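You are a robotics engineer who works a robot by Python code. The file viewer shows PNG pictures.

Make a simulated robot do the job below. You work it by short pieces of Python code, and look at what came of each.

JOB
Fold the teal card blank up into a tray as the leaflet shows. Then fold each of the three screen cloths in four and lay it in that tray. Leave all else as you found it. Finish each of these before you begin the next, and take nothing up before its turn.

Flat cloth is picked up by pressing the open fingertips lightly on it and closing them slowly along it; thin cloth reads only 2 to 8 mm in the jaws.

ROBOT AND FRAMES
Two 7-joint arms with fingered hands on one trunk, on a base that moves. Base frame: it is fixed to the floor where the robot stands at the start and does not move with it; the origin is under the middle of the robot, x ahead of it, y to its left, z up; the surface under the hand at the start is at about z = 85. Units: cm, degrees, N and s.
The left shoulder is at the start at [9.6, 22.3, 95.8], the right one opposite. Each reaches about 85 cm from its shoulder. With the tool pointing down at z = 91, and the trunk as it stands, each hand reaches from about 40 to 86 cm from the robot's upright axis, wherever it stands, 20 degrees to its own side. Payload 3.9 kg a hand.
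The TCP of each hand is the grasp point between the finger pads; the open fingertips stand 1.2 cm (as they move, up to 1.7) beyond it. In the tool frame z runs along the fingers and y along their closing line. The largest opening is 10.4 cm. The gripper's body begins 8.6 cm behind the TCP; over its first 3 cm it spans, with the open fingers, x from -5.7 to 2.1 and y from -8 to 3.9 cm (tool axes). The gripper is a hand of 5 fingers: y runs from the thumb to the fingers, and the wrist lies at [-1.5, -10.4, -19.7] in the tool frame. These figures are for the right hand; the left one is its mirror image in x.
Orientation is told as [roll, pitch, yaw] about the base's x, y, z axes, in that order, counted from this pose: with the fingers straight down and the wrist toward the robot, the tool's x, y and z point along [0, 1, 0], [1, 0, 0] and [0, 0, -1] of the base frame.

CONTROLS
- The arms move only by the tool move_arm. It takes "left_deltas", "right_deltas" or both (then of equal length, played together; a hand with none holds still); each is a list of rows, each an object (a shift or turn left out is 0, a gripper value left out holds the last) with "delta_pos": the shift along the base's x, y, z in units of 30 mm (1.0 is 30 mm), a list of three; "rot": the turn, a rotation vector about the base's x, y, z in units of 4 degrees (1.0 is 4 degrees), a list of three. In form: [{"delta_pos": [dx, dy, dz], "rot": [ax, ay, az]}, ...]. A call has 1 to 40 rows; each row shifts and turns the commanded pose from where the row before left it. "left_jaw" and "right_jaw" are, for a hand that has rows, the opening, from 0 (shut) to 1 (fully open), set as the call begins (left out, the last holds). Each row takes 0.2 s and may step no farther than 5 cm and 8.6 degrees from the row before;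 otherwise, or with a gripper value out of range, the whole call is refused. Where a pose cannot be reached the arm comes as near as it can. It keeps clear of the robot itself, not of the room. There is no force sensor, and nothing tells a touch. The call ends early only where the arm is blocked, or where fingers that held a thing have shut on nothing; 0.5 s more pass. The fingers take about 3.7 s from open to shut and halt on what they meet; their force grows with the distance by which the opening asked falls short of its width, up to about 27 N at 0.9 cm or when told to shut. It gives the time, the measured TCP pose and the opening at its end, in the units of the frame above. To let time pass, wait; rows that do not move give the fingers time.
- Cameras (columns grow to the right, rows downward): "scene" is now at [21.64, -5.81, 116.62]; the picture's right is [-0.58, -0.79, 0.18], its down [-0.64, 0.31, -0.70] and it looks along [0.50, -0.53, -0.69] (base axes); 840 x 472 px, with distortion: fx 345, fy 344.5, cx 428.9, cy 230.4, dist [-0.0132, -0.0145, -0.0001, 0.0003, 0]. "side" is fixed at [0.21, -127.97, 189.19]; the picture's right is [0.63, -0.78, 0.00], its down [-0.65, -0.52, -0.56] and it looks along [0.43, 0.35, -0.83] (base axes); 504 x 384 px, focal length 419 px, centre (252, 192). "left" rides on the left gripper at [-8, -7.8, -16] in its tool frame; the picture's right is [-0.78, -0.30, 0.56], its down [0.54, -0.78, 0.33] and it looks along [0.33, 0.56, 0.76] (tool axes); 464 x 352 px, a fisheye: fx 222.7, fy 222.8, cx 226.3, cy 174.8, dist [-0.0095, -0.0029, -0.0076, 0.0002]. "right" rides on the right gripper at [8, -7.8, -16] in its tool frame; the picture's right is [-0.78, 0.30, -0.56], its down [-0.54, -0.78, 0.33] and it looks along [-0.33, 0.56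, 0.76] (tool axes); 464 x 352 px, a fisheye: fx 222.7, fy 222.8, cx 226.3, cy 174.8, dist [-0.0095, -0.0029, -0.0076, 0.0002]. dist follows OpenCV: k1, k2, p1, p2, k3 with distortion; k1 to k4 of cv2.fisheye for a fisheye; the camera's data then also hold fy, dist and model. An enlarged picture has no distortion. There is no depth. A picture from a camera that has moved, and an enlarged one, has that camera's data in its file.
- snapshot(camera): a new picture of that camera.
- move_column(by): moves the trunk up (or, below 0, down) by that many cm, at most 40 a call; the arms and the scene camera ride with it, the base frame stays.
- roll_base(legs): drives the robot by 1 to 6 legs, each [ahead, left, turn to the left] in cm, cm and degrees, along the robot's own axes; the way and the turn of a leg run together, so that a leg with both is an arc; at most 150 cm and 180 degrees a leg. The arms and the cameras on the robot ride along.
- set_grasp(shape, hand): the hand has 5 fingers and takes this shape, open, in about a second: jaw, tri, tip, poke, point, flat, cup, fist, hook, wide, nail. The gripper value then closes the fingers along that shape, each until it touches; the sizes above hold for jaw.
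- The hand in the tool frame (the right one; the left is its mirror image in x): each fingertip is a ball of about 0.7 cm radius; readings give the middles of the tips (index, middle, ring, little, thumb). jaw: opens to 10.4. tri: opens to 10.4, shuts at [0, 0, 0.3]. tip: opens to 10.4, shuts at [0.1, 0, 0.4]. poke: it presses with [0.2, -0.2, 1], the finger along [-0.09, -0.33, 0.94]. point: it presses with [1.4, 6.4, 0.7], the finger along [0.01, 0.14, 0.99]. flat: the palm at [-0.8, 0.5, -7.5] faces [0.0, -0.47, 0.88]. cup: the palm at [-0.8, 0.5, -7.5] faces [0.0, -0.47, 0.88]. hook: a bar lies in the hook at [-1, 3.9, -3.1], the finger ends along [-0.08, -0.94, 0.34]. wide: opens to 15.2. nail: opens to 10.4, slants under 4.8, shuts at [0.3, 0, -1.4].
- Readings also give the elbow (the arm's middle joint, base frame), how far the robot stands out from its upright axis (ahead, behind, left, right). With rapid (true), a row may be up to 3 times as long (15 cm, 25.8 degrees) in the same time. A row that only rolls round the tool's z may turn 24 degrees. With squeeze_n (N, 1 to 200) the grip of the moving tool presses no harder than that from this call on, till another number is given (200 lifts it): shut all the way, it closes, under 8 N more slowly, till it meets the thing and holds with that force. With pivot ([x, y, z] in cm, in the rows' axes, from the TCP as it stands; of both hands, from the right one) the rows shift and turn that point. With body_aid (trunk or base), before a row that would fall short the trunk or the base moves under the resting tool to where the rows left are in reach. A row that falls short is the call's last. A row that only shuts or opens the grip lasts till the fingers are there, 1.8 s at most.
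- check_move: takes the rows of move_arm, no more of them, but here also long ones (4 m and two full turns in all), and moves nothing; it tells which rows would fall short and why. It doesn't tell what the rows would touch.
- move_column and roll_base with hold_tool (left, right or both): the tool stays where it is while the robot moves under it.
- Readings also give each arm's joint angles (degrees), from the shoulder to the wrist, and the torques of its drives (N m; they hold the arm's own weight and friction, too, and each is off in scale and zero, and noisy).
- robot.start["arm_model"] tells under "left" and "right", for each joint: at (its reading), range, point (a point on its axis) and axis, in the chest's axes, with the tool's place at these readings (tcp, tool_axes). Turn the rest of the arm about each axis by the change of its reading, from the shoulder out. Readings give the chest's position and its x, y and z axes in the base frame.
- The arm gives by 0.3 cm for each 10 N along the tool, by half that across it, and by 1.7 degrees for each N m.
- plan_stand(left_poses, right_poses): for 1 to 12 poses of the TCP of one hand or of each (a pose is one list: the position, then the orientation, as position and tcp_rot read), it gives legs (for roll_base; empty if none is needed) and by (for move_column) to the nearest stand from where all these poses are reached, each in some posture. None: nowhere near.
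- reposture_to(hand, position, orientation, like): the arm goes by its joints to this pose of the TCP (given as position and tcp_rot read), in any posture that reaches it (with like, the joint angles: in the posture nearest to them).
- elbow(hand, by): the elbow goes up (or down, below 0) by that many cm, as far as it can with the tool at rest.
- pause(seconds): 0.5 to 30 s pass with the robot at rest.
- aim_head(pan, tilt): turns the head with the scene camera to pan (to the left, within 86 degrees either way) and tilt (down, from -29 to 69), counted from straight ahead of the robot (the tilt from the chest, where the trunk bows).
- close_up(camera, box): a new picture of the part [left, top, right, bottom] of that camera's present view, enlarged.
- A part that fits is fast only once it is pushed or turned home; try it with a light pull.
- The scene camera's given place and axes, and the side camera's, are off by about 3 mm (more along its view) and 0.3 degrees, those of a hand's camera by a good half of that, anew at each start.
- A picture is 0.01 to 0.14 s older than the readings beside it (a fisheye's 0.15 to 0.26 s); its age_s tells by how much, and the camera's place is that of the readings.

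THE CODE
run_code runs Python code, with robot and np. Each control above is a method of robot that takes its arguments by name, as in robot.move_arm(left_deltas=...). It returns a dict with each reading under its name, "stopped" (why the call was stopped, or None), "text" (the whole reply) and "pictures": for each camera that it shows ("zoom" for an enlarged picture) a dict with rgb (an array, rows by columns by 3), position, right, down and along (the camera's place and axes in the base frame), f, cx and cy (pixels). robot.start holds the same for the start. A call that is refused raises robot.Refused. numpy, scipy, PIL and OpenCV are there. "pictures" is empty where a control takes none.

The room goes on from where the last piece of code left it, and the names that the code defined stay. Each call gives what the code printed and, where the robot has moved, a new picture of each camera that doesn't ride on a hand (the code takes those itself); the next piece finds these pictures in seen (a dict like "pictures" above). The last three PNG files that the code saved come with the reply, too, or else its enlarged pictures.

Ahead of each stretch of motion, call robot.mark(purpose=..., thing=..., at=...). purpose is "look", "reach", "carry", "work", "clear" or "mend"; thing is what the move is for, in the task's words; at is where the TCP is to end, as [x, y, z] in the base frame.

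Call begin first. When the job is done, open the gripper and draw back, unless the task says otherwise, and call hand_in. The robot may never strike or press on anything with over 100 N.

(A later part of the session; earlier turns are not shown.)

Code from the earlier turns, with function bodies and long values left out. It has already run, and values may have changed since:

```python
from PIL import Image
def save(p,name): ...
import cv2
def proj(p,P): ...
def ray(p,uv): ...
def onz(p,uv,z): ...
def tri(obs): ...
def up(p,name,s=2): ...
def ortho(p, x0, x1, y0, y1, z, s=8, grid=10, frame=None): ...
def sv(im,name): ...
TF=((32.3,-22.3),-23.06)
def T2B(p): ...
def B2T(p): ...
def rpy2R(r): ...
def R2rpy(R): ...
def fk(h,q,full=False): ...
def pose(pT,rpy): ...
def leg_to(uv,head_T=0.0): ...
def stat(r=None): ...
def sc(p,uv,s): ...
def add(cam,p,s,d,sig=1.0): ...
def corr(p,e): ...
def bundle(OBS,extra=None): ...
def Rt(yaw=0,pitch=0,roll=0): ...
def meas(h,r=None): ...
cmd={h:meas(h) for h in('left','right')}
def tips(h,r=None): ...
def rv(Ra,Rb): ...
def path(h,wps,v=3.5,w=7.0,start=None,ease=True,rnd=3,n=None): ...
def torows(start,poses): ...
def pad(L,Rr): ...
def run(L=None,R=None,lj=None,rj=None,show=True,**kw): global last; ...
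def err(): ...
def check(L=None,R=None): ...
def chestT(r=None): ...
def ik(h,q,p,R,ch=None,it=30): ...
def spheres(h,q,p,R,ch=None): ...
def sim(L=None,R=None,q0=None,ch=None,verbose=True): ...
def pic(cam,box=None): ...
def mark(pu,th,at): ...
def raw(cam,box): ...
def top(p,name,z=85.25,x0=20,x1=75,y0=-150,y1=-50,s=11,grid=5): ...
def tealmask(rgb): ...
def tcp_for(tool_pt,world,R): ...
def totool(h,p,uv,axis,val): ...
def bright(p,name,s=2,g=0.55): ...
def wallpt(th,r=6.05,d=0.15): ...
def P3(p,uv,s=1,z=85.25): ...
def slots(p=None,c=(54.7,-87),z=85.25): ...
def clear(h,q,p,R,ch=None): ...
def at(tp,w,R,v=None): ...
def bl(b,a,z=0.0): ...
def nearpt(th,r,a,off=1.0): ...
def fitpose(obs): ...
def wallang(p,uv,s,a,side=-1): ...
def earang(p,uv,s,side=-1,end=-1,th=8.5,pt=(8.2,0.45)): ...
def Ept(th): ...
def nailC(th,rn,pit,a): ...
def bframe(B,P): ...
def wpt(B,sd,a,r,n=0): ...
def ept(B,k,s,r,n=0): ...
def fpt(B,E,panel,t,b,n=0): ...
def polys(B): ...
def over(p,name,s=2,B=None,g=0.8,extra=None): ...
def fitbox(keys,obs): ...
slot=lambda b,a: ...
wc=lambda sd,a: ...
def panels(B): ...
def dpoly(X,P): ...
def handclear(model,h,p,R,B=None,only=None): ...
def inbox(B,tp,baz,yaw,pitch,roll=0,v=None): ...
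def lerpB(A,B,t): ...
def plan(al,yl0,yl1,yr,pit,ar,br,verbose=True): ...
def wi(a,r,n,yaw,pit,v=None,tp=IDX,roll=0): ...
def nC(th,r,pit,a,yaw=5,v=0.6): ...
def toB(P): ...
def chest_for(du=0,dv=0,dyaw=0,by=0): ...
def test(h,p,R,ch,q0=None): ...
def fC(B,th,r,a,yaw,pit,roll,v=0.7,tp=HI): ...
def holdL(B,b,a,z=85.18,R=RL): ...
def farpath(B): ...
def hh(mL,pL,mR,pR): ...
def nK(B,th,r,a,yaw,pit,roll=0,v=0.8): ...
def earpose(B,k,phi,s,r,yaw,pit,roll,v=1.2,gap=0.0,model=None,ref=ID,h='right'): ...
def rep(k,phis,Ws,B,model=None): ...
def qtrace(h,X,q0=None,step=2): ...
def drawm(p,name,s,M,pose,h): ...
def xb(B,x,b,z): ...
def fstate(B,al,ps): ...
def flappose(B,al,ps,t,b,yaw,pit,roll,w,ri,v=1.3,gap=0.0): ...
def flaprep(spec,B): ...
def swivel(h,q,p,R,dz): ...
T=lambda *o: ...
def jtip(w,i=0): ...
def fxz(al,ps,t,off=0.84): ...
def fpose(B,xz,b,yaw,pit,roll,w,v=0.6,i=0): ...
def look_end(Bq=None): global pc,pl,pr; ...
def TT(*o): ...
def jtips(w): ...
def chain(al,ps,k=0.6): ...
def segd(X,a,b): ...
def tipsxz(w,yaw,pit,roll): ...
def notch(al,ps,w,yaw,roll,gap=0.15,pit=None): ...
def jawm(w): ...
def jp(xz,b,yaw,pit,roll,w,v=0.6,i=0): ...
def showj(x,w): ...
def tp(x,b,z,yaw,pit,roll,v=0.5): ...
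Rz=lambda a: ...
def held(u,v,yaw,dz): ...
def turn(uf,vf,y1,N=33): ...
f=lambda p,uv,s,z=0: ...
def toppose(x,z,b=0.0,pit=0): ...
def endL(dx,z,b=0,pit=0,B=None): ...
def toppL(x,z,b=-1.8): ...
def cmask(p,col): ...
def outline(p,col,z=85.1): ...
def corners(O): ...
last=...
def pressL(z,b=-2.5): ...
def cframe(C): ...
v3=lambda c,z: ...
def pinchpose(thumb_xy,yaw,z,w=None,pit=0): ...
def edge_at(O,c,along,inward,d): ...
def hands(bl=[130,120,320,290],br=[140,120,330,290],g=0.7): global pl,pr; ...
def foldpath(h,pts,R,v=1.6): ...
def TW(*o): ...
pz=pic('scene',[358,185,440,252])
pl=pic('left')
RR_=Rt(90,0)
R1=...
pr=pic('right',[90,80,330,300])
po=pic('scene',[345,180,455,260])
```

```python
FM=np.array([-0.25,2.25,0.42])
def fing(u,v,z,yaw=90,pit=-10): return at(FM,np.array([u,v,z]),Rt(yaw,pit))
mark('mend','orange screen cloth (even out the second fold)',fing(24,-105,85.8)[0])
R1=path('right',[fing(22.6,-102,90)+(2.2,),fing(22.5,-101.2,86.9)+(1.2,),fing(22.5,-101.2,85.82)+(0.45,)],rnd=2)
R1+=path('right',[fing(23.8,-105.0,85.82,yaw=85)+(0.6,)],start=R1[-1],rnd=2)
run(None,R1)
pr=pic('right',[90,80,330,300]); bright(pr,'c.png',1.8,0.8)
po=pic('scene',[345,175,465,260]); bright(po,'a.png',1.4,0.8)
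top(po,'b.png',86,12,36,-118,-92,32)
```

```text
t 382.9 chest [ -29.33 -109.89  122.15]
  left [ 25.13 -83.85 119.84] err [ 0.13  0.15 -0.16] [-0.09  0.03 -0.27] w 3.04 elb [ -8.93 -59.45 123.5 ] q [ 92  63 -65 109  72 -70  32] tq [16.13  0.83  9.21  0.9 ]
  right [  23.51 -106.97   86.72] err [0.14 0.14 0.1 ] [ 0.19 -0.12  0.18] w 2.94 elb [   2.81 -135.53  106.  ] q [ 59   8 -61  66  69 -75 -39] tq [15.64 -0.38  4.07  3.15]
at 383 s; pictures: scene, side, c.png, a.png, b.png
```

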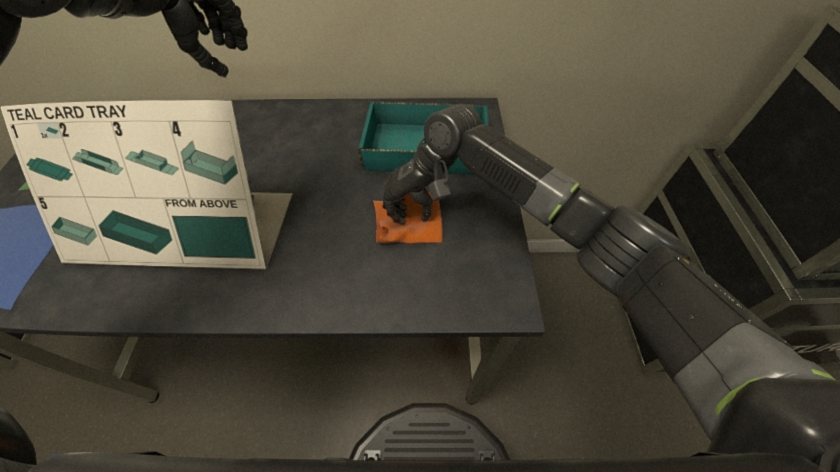

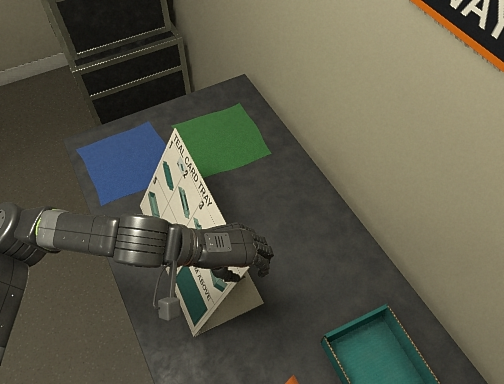

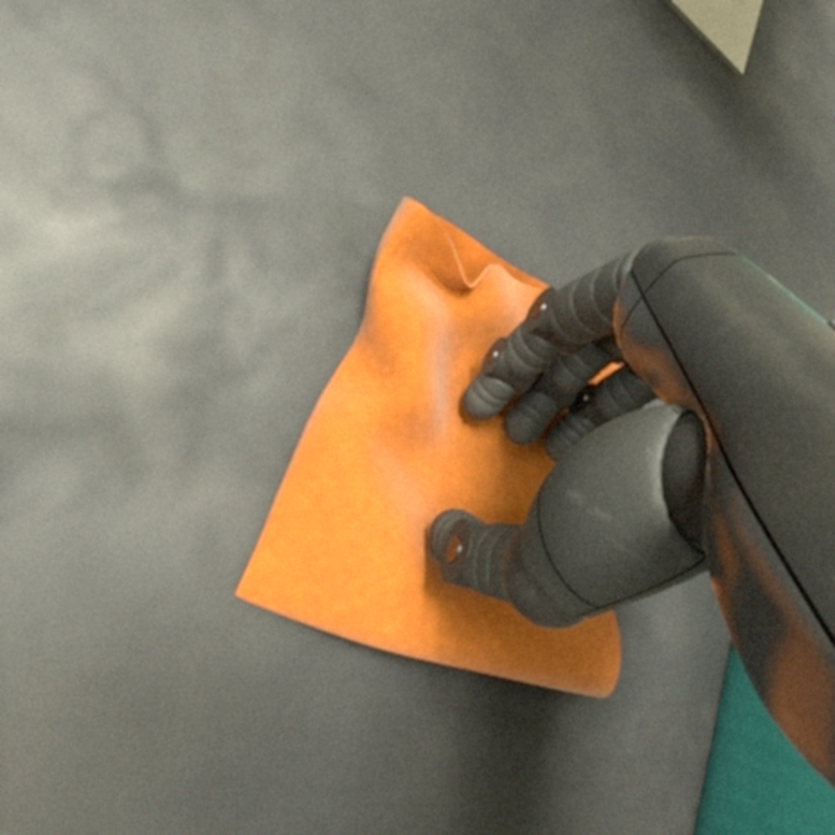

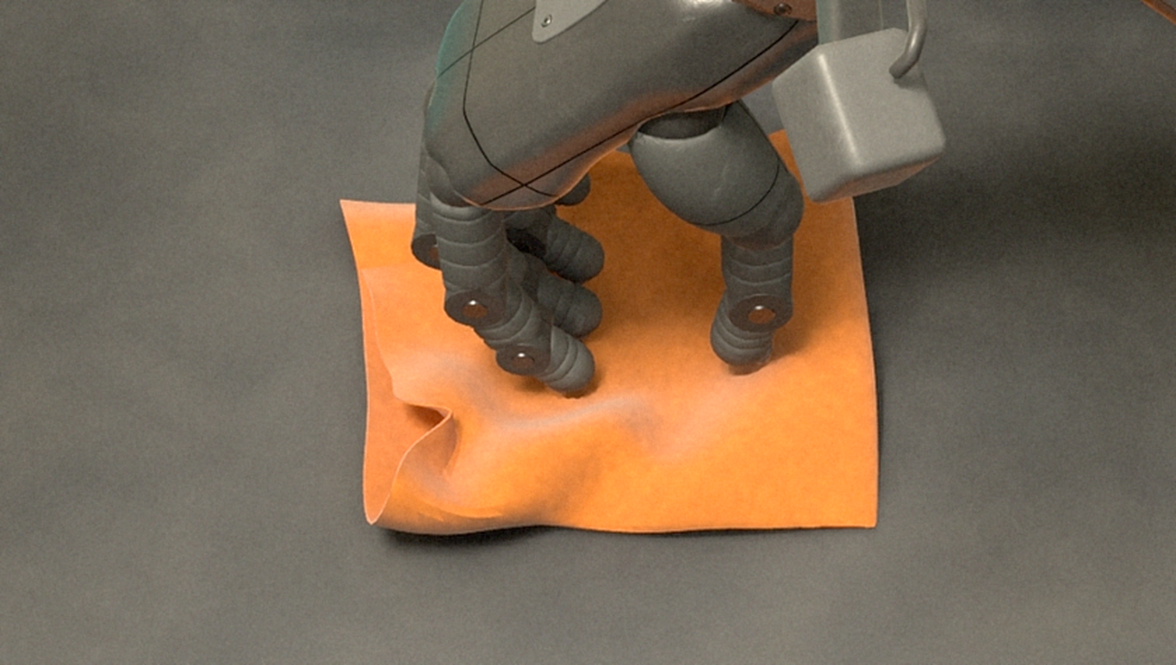

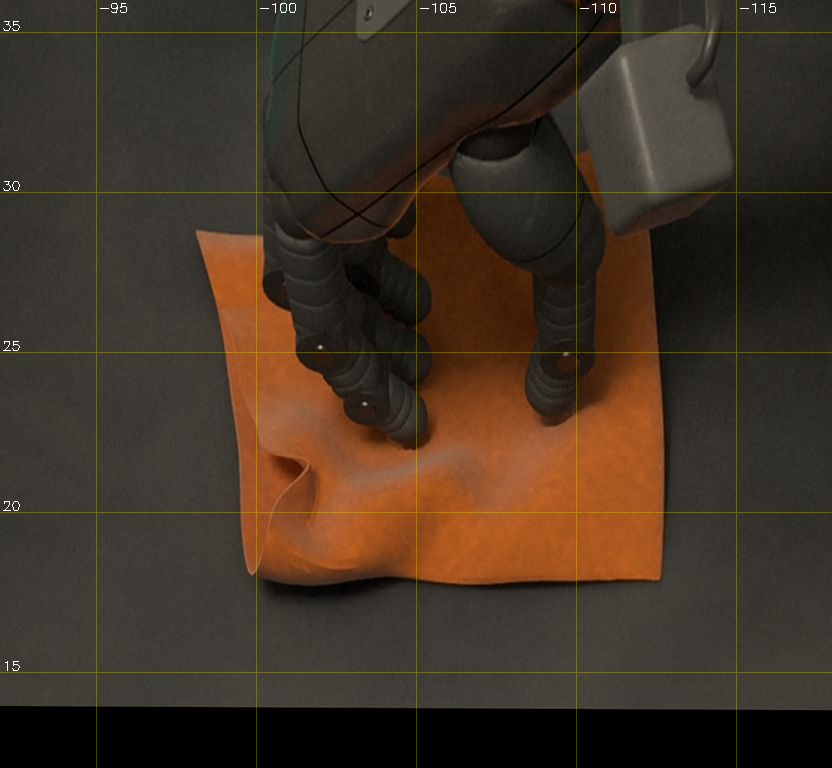

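```python
p0,R0_=cmd['right']
mark('mend','orange screen cloth (even out the second fold)',[28.9,-101.9,86.2])
ST=(-15.5,-104.5); x,y,h=last['robot x, y, heading']; sh=np.r_[np.array(ST)-B2T([x,y,0])[:2],0]
hov=np.array([27.5,-103.5,94.0])
R1=path('right',[(p0+[0,0,2.5],R0_,1.3),(hov-sh,Rt(105))],v=2.4,w=6,rnd=2)
sim(None,R1); run(None,R1,rj=0.46,show=False)
po=pic('scene',[360,175,470,255]); bright(po,'a.png',1.4,0.8)
top(po,'b.png',85.4,12,36,-118,-92,32)
last=robot.roll_base(legs=[leg_to(ST,0)]); stat()
for h in ('left','right'): cmd[h]=meas(h)
pr=pic('right',[130,110,370,330]); bright(pr,'c.png',1.8,0.8)
```

```text
7 rows {'right -ikerr': (-0.0, 6, ''), 'right elbowbend': (67.4, 0, ''), 'right limit': (31.2, 6, 6), 'right leaflet': (23.1, 1, 'palm'), 'right wall': (39.2, 0, 'wrist'), 'right table': (8.8, 0, 'palm'), 'arms': (28.4, 2, ('palm', 'wrist'))}
   right end q [ 57  18 -55  86  84 -84 -50] elbow [   1.46 -140.86  105.78]
t 386.8 stopped None base [ -15.85 -104.75] -0.1 chest [ -18.35 -104.41  122.15]
  left [ 35.96 -78.19 119.85] [ -0.1  -15.   -15.04] w 3.04 jaw elbow [  1.8  -53.79 123.5 ] q [ 92.3  63.3 -65.  109.2  72.6 -69.8  32. ]
  right [  27.61 -103.36   93.96] [  0.     0.1  105.26] w 4.85 jaw elbow [  12.59 -135.28  105.6 ] q [ 57.2  17.6 -54.7  85.9  83.5 -84.2 -49.7]
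at 387 s; pictures: scene, side, a.png, b.png, c.png
```

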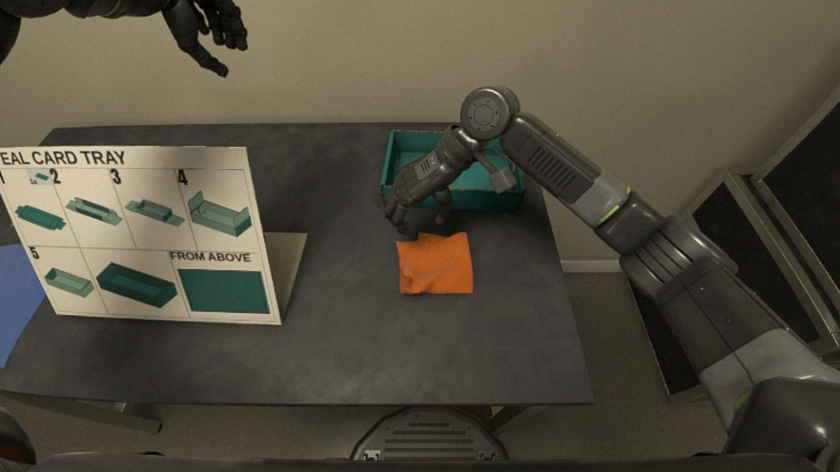

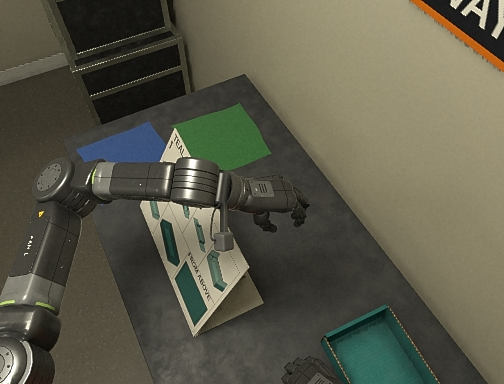

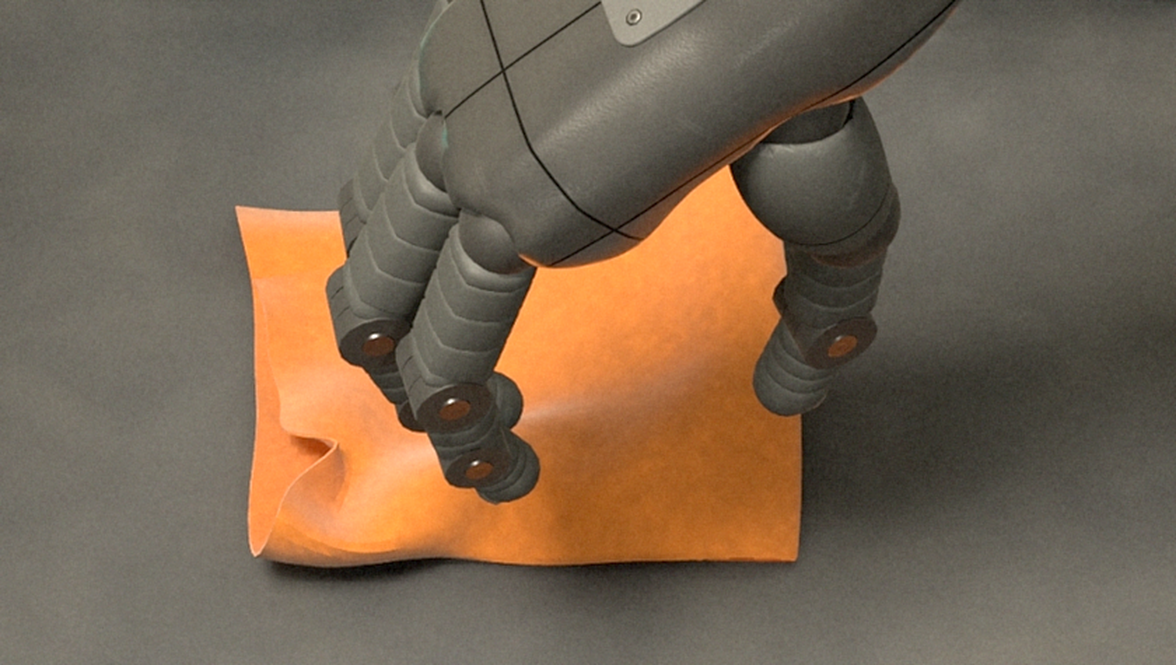

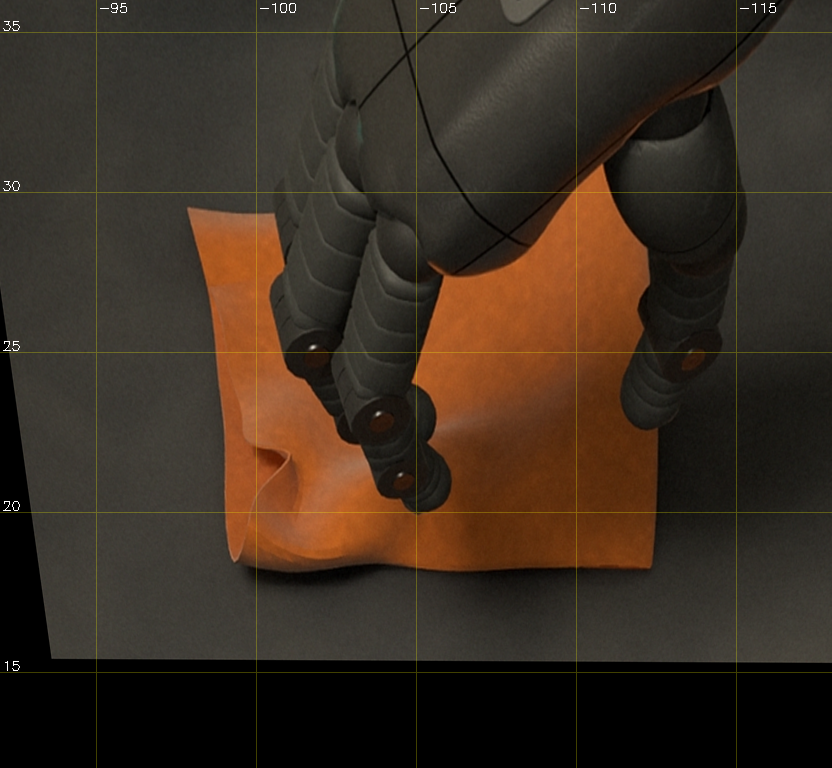

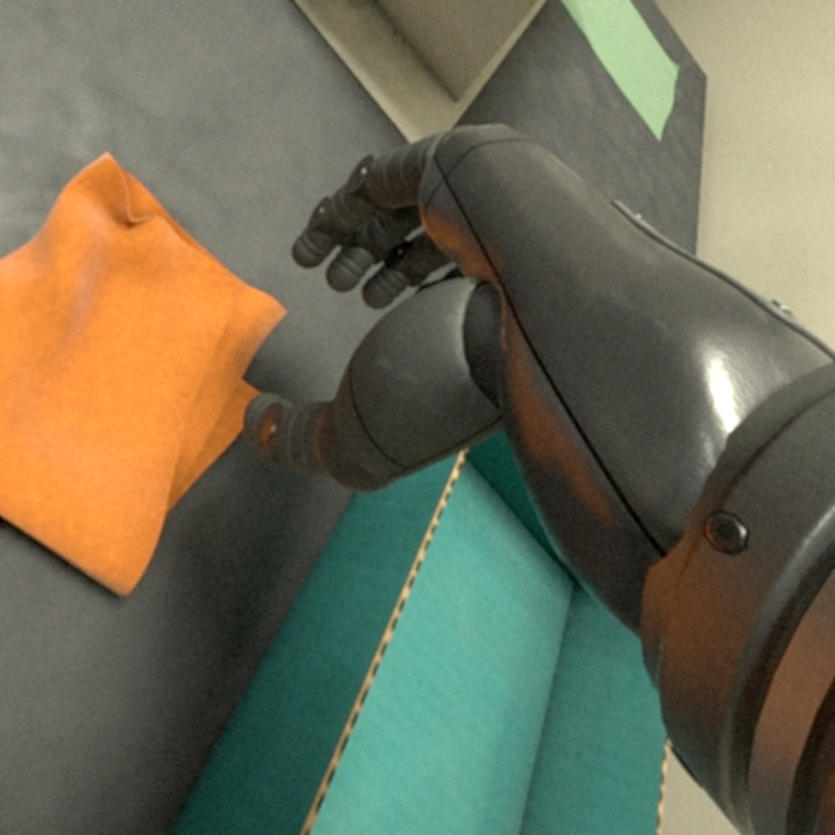

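```python
po=pic('scene',[385,222,485,300]); bright(po,'a.png',1.5,1.1)
im=ortho(po,14,36,-116,-94,85.4,s=40,frame=TF,grid=2); a=np.asarray(im).astype(float); 
sv(np.clip((a/255*1.7)**1.3*255,0,255).astype(np.uint8),'b.png')
```

```text
at 387 s; pictures: a.png, b.png
```

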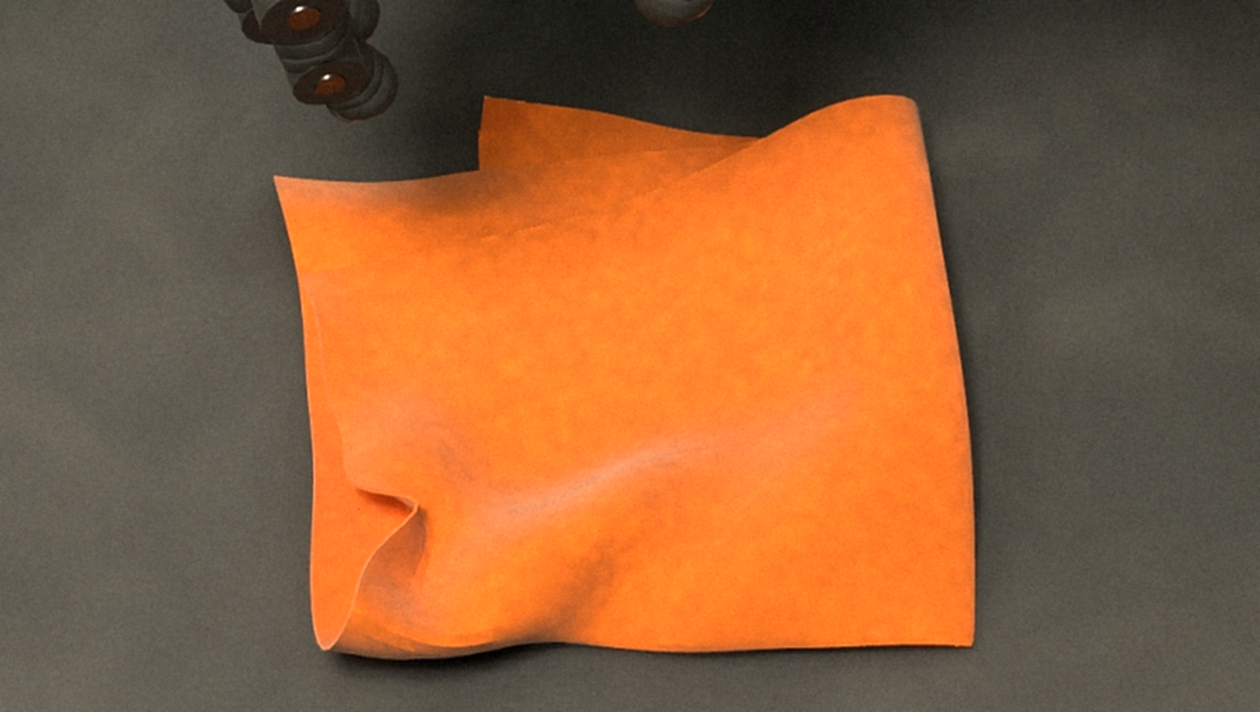

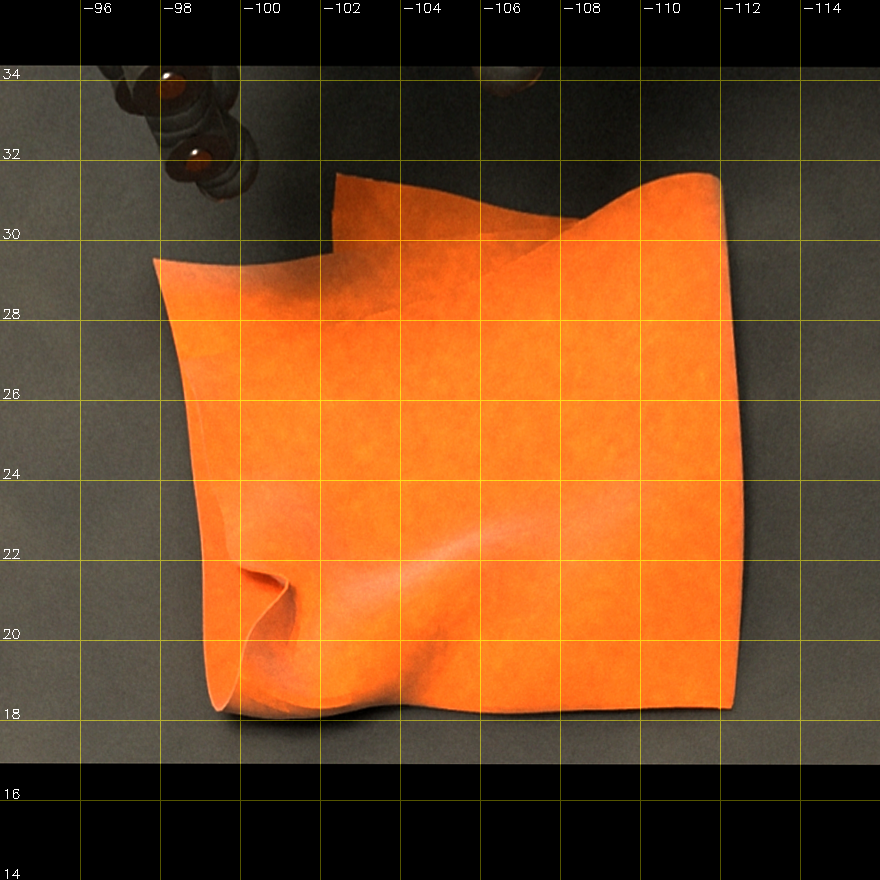

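```python
g=pinchpose(np.array([30.65,-104.7]),123,86.05,w=4.85,pit=0.7); print(g[0])
R1=path('right',[(g[0]+[0,0,2.6],g[1],2.0),(g[0]+[0,0,0.8],g[1],0.9),(g[0],g[1],0.45)],w=5,rnd=2)
sim(None,R1); run(None,R1); print(tips('right'))
run(None,[cmd['right']]*7,rj=0.15,squeeze_n=7); print(tips('right'))
pr=pic('right',[110,110,330,330]); bright(pr,'c.png',1.8,0.8)
po=pic('scene',[385,205,495,300]); bright(po,'a.png',1.5,1.0)
```

```text
[  28.91 -102.02   86.05]
9 rows {'right -ikerr': (-0.0, 8, ''), 'right elbowbend': (64.0, 8, ''), 'right limit': (27.0, 4, 6), 'right leaflet': (18.2, 8, 'palm'), 'right wall': (27.5, 4, 'wrist'), 'right table': (7.9, 8, 'palm'), 'arms': (29.6, 0, ('cam', 'wrist'))}
   right end q [ 57   9 -59  64  86 -87 -79] elbow [  13.13 -130.06  104.83]
t 389.0 chest [ -18.44 -104.4   122.16]
  left [ 35.96 -78.14 119.85] err [-0.    0.05  0.  ] [-0.03 -0.1  -0.  ] w 3.04 elb [  1.85 -53.88 123.5 ] q [ 92  63 -65 109  72 -70  32] tq [15.28 -0.02  9.08  0.78]
  right [  28.89 -101.98   86.26] err [-0.02  0.03  0.21] [-0.14  0.03  0.06] w 4.9 elb [  13.13 -130.16  104.8 ] q [ 57   9 -59  64  86 -87 -78] tq [14.19 -0.73  3.25  3.35]
[[  26.66  -99.66   85.93]
 [  28.11  -98.78   85.95]
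 [  29.38  -97.83   86.19]
 [  30.65  -96.9    87.46]
 [  30.65 -104.58   85.92]]
t 391.5 chest [ -18.41 -104.38  122.15]
  left [ 35.97 -78.14 119.85] err [0.01 0.05 0.  ] [0. 0. 0.] w 3.04 elb [  1.85 -53.88 123.5 ] q [ 92  63 -65 109  72 -70  32] tq [15.32  0.    9.13  0.42]
  right [  28.87 -101.99   86.2 ] err [-0.04  0.02  0.15] [0.06 0.28 0.06] w 1.12 elb [  13.04 -130.2   104.7 ] q [ 57   9 -59  64  86 -87 -79] tq [15.47 -0.77  3.52  3.03]
[[  27.73 -101.29   85.89]
 [  29.24 -100.43   85.84]
 [  30.72  -99.93   86.19]
 [  31.97  -98.86   87.46]
 [  29.42 -102.94   86.04]]
at 392 s; pictures: scene, side, c.png, a.png
```

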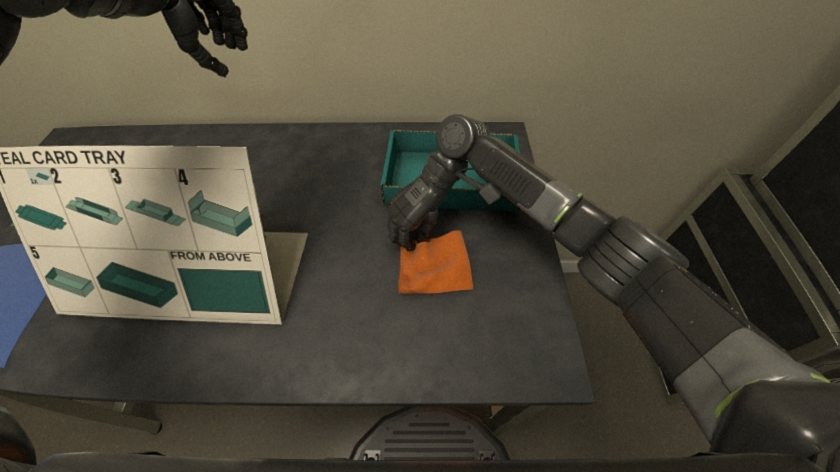

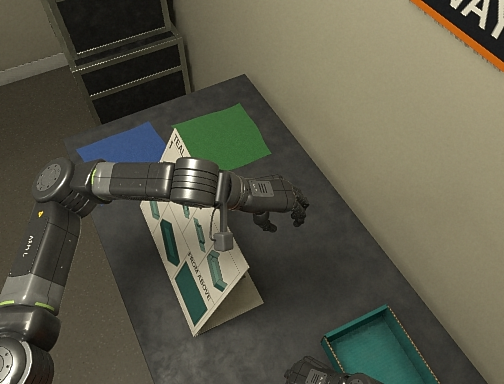

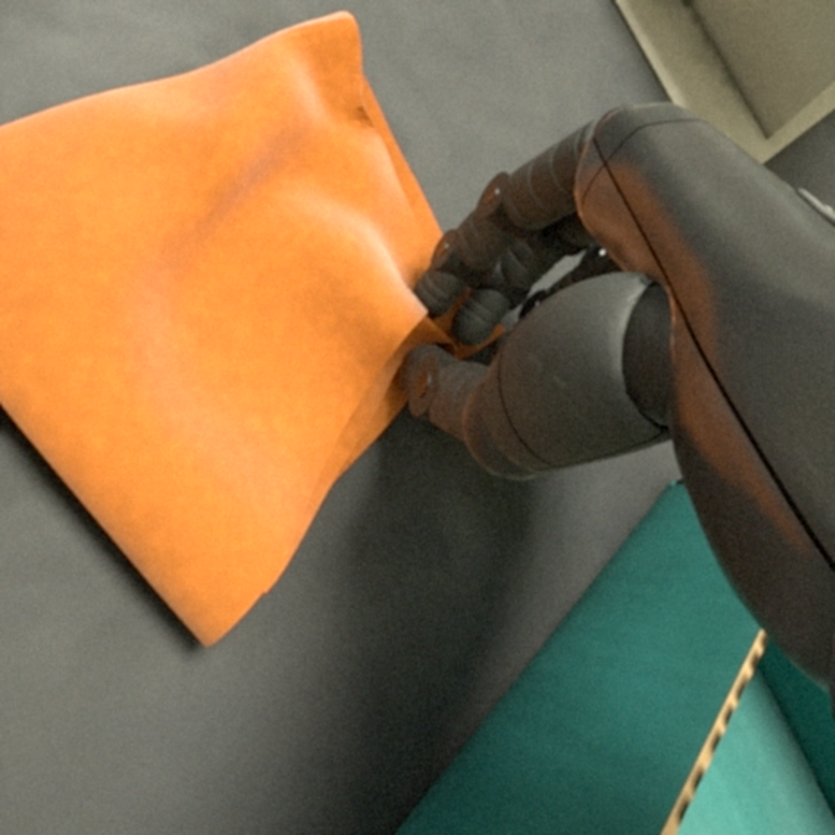

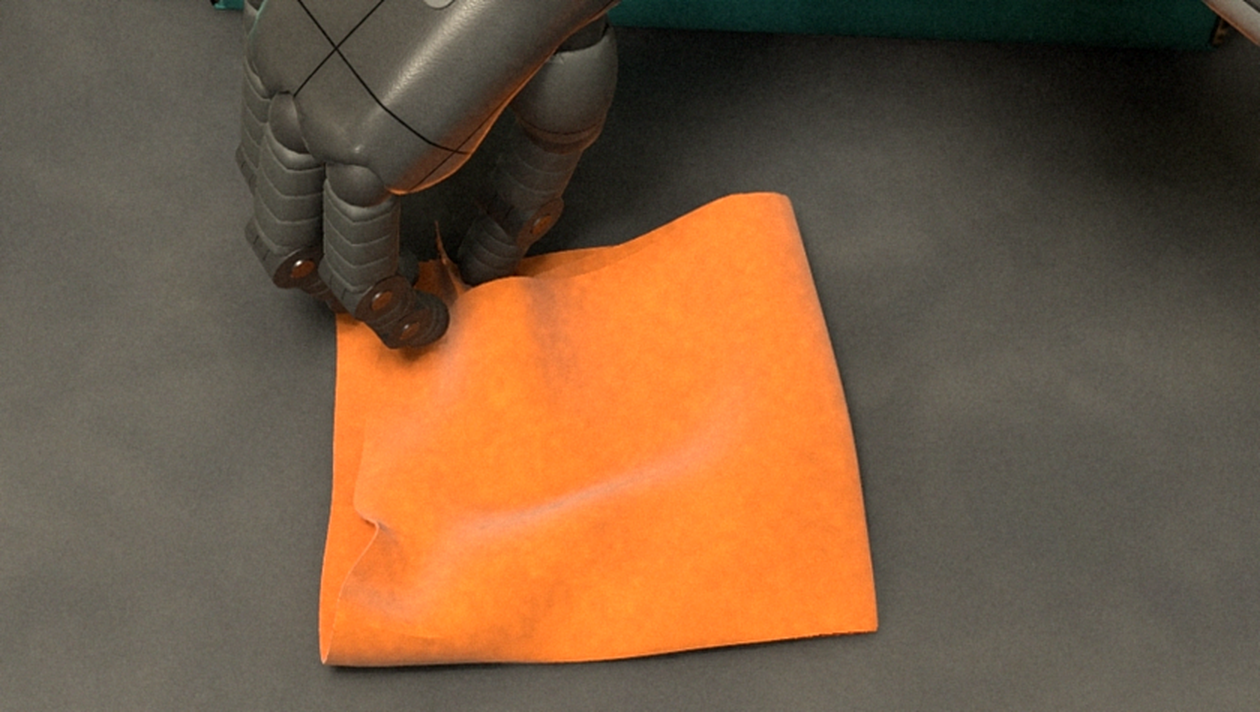

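```python
stat()
```

```text
t 391.5 stopped None base [ -15.87 -104.75] -0.1 chest [ -18.41 -104.38  122.15]
  left [ 35.97 -78.14 119.85] [ -0.1  -15.   -15.04] w 3.04 jaw elbow [  1.85 -53.88 123.5 ] q [ 92.3  63.2 -65.1 109.1  72.5 -69.8  32. ]
  right [  28.87 -101.99   86.2 ] [  0.2   -0.9  123.06] w 1.12 jaw elbow [  13.04 -130.2   104.7 ] q [ 56.7   8.8 -58.6  64.   86.1 -87.1 -78.6]
at 392 s; pictures: none, as the robot has not moved
```

```python
ps=pic('scene'); bright(ps,'a.png',1.6,0.8)
pz=pic('scene',[330,130,560,330]); bright(pz,'c.png',1.5,0.8)
pr=pic('right'); bright(pr,'b.png',2,0.8)
print(tips('right'))
```

```text
[[  27.73 -101.29   85.89]
 [  29.24 -100.43   85.84]
 [  30.72  -99.93   86.19]
 [  31.97  -98.86   87.46]
 [  29.42 -102.94   86.04]]
at 392 s; pictures: a.png, c.png, b.png
```

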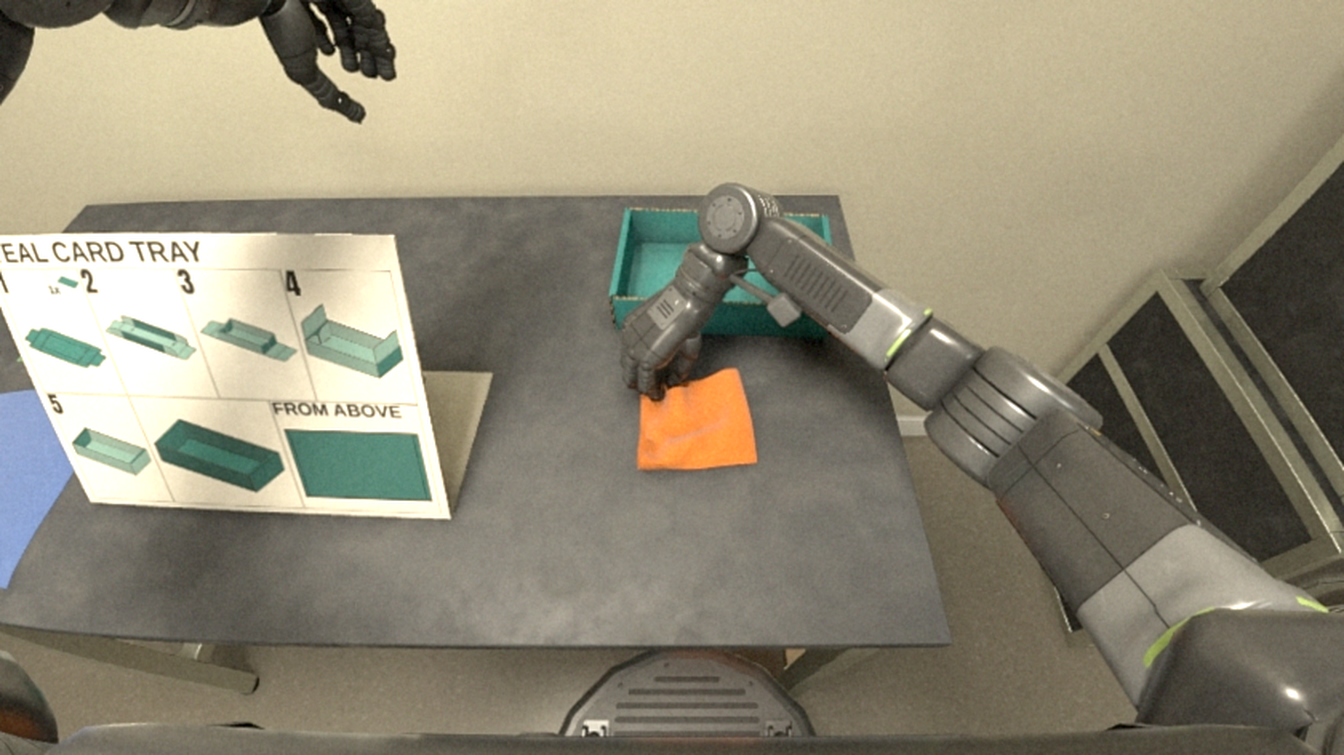

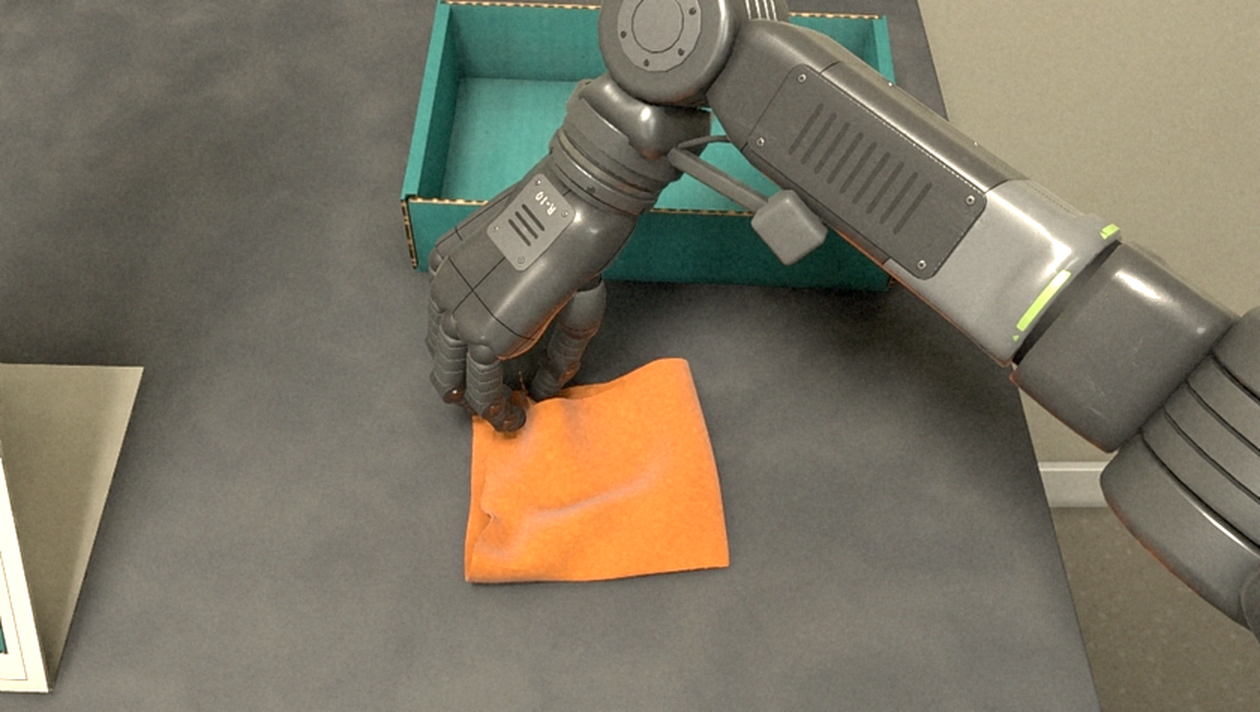

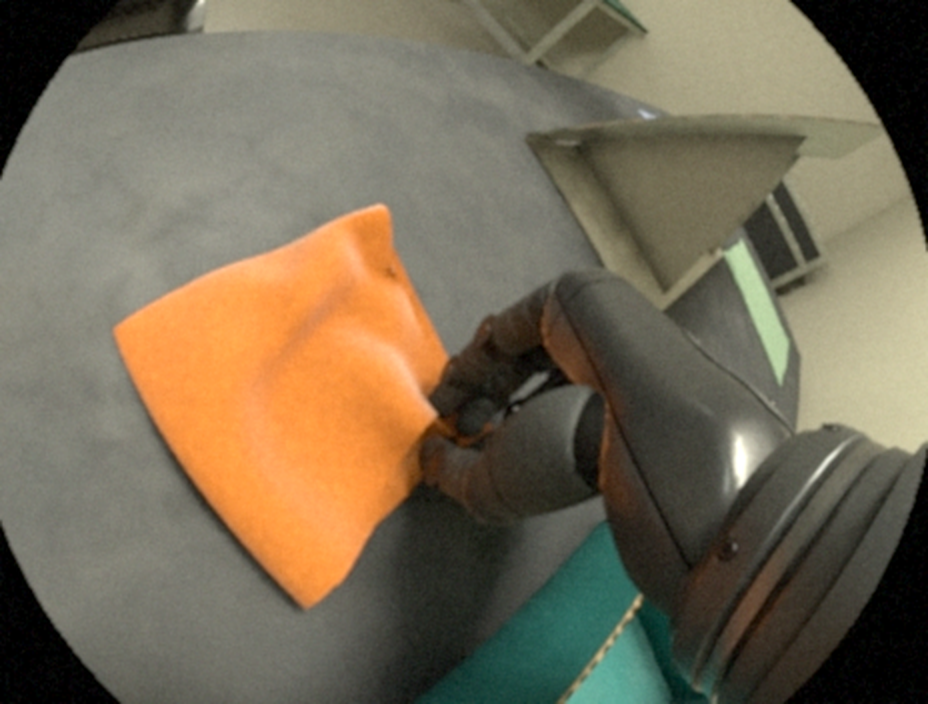

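```python
p0,R0c=cmd['right']; print(p0,R2rpy(R0c))
mark('clear','orange screen cloth',p0+[1,0,5.5])
Rr=path('right',[(p0+[0,0,1.5],R0c,0.8),(p0+[1,0,5.5],R0c,1.6)],rnd=2)
run(R=Rr,rj=0.3)
pz=pic('scene',[350,190,490,300]); bright(pz,'c.png',1.5,0.9)
pr=pic('right',[30,80,290,320]); bright(pr,'b.png',2,0.9)
pd=pic('side'); print(proj(pd,T2B([25,-106,85.5])))
```

```text
[  28.91 -102.02   86.05] [  0.   -0.7 123. ]
t 393.2 chest [ -18.36 -104.39  122.15]
  left [ 35.99 -78.15 119.84] err [ 0.03  0.04 -0.01] [0. 0. 0.] w 3.04 elb [  1.81 -53.79 123.5 ] q [ 92  63 -65 109  72 -70  32] tq [15.66  0.13  9.54  0.32]
  right [  29.94 -102.01   91.58] err [0.03 0.   0.03] [-0.03  0.22  0.06] w 3.04 elb [  14.43 -130.15  107.  ] q [ 61   9 -56  66  88 -92 -75] tq [17.31 -1.59  4.71  3.38]
[[295.94 418.95]]
at 393 s; pictures: scene, side, c.png, b.png
```

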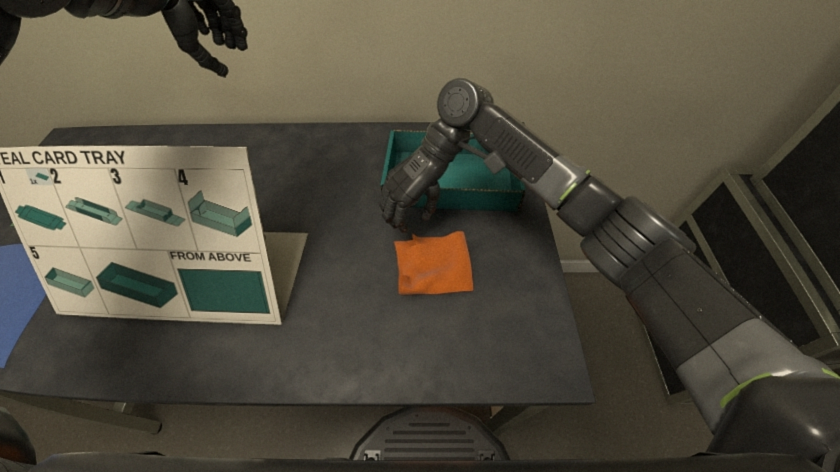

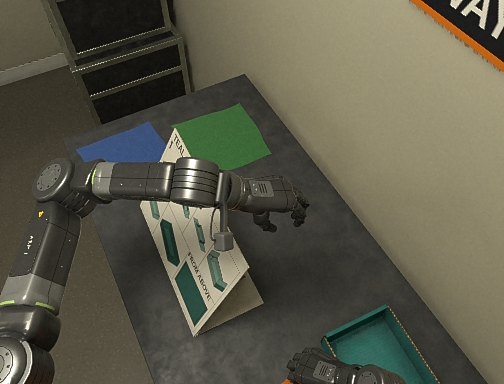

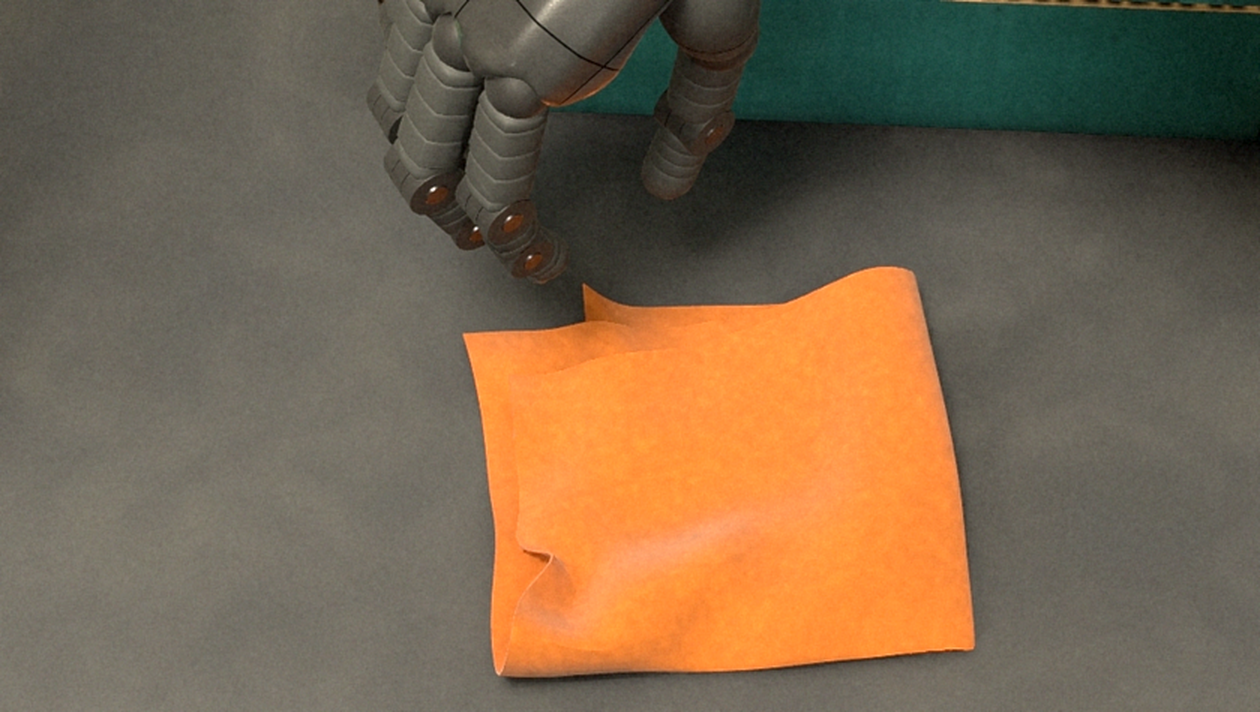

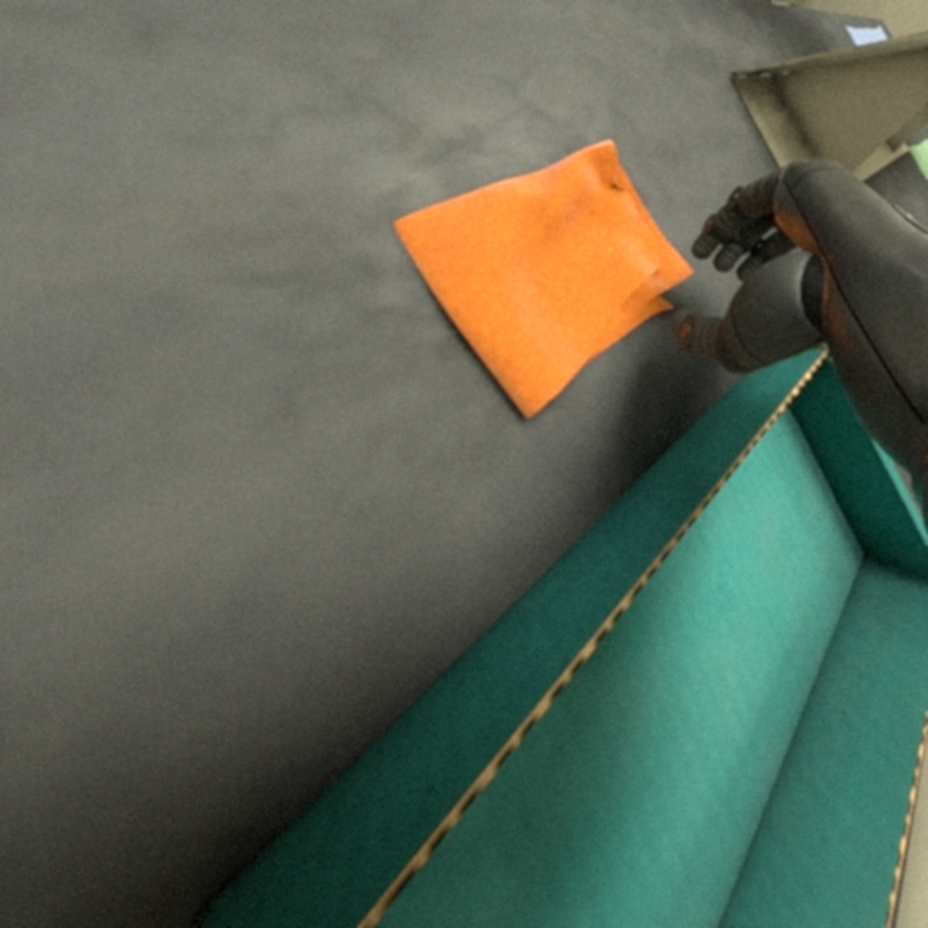

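```python
pr2=pic('right',[185,135,245,185]); 
a=np.asarray(pr2['rgb']); print(a.shape)
def enh(p,name,s=2):
    a=np.asarray(p['rgb']).astype(float); g=a[...,1]*0.6+a[...,0]*0.4
    g=cv2.GaussianBlur(g,(0,0),1.2); b=cv2.GaussianBlur(g,(0,0),14); d=np.clip(128+(g-b)*9,0,255).astype(np.uint8)
    Image.fromarray(cv2.resize(d,None,fx=s,fy=s,interpolation=cv2.INTER_CUBIC)).save(name)
bright(pr2,'b.png',2,1.0)
pz2=pic('scene',[385,220,485,300]); enh(pz2,'c.png',1.5)
pl=pic('left'); bright(pl,'a.png',2,0.8)
for nm,uv in (('L2',(464,333)),('top',(513,378)),('bot',(583,285)),('NL',(497,675)),('NR',(973,648)),('FR',(912,268))):
    print(nm,P3(pz,uv,1.5,85.3),P3(pz,uv,1.5,86.3))
print(TW((pz,(464,333),1.5),(pr,(692,272),2)),TW((pz,(583,285),1.5),(pr,(672,308),2)),TW((pz,(973,648),1.5),(pr,(395,222),2)),TW((pz,(497,675),1.5),(pr,(610,140),2)))
```

```text
(464, 464, 3)
L2 [ 29.52 -97.47  85.3 ] [ 28.85 -97.59  86.3 ]
top [ 27.87 -99.06  85.3 ] [ 27.23 -99.16  86.3 ]
bot [  31.33 -101.11   85.3 ] [  30.63 -101.17   86.3 ]
NL [ 18.03 -99.05  85.3 ] [ 17.56 -99.15  86.3 ]
NR [  18.83 -112.42   85.3 ] [  18.35 -112.28   86.3 ]
FR [  31.96 -111.49   85.3 ] [  31.25 -111.36   86.3 ]
(array([ 29.72, -97.48,  84.87]), array([0.09, 0.09])) (array([  31.03, -101.16,   85.67]), array([0.04, 0.04])) (array([  18.91, -112.54,   85.1 ]), array([0.09, 0.09])) (array([ 17.58, -99.14,  86.27]), array([0., 0.]))
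at 393 s; pictures: b.png, c.png, a.png
```

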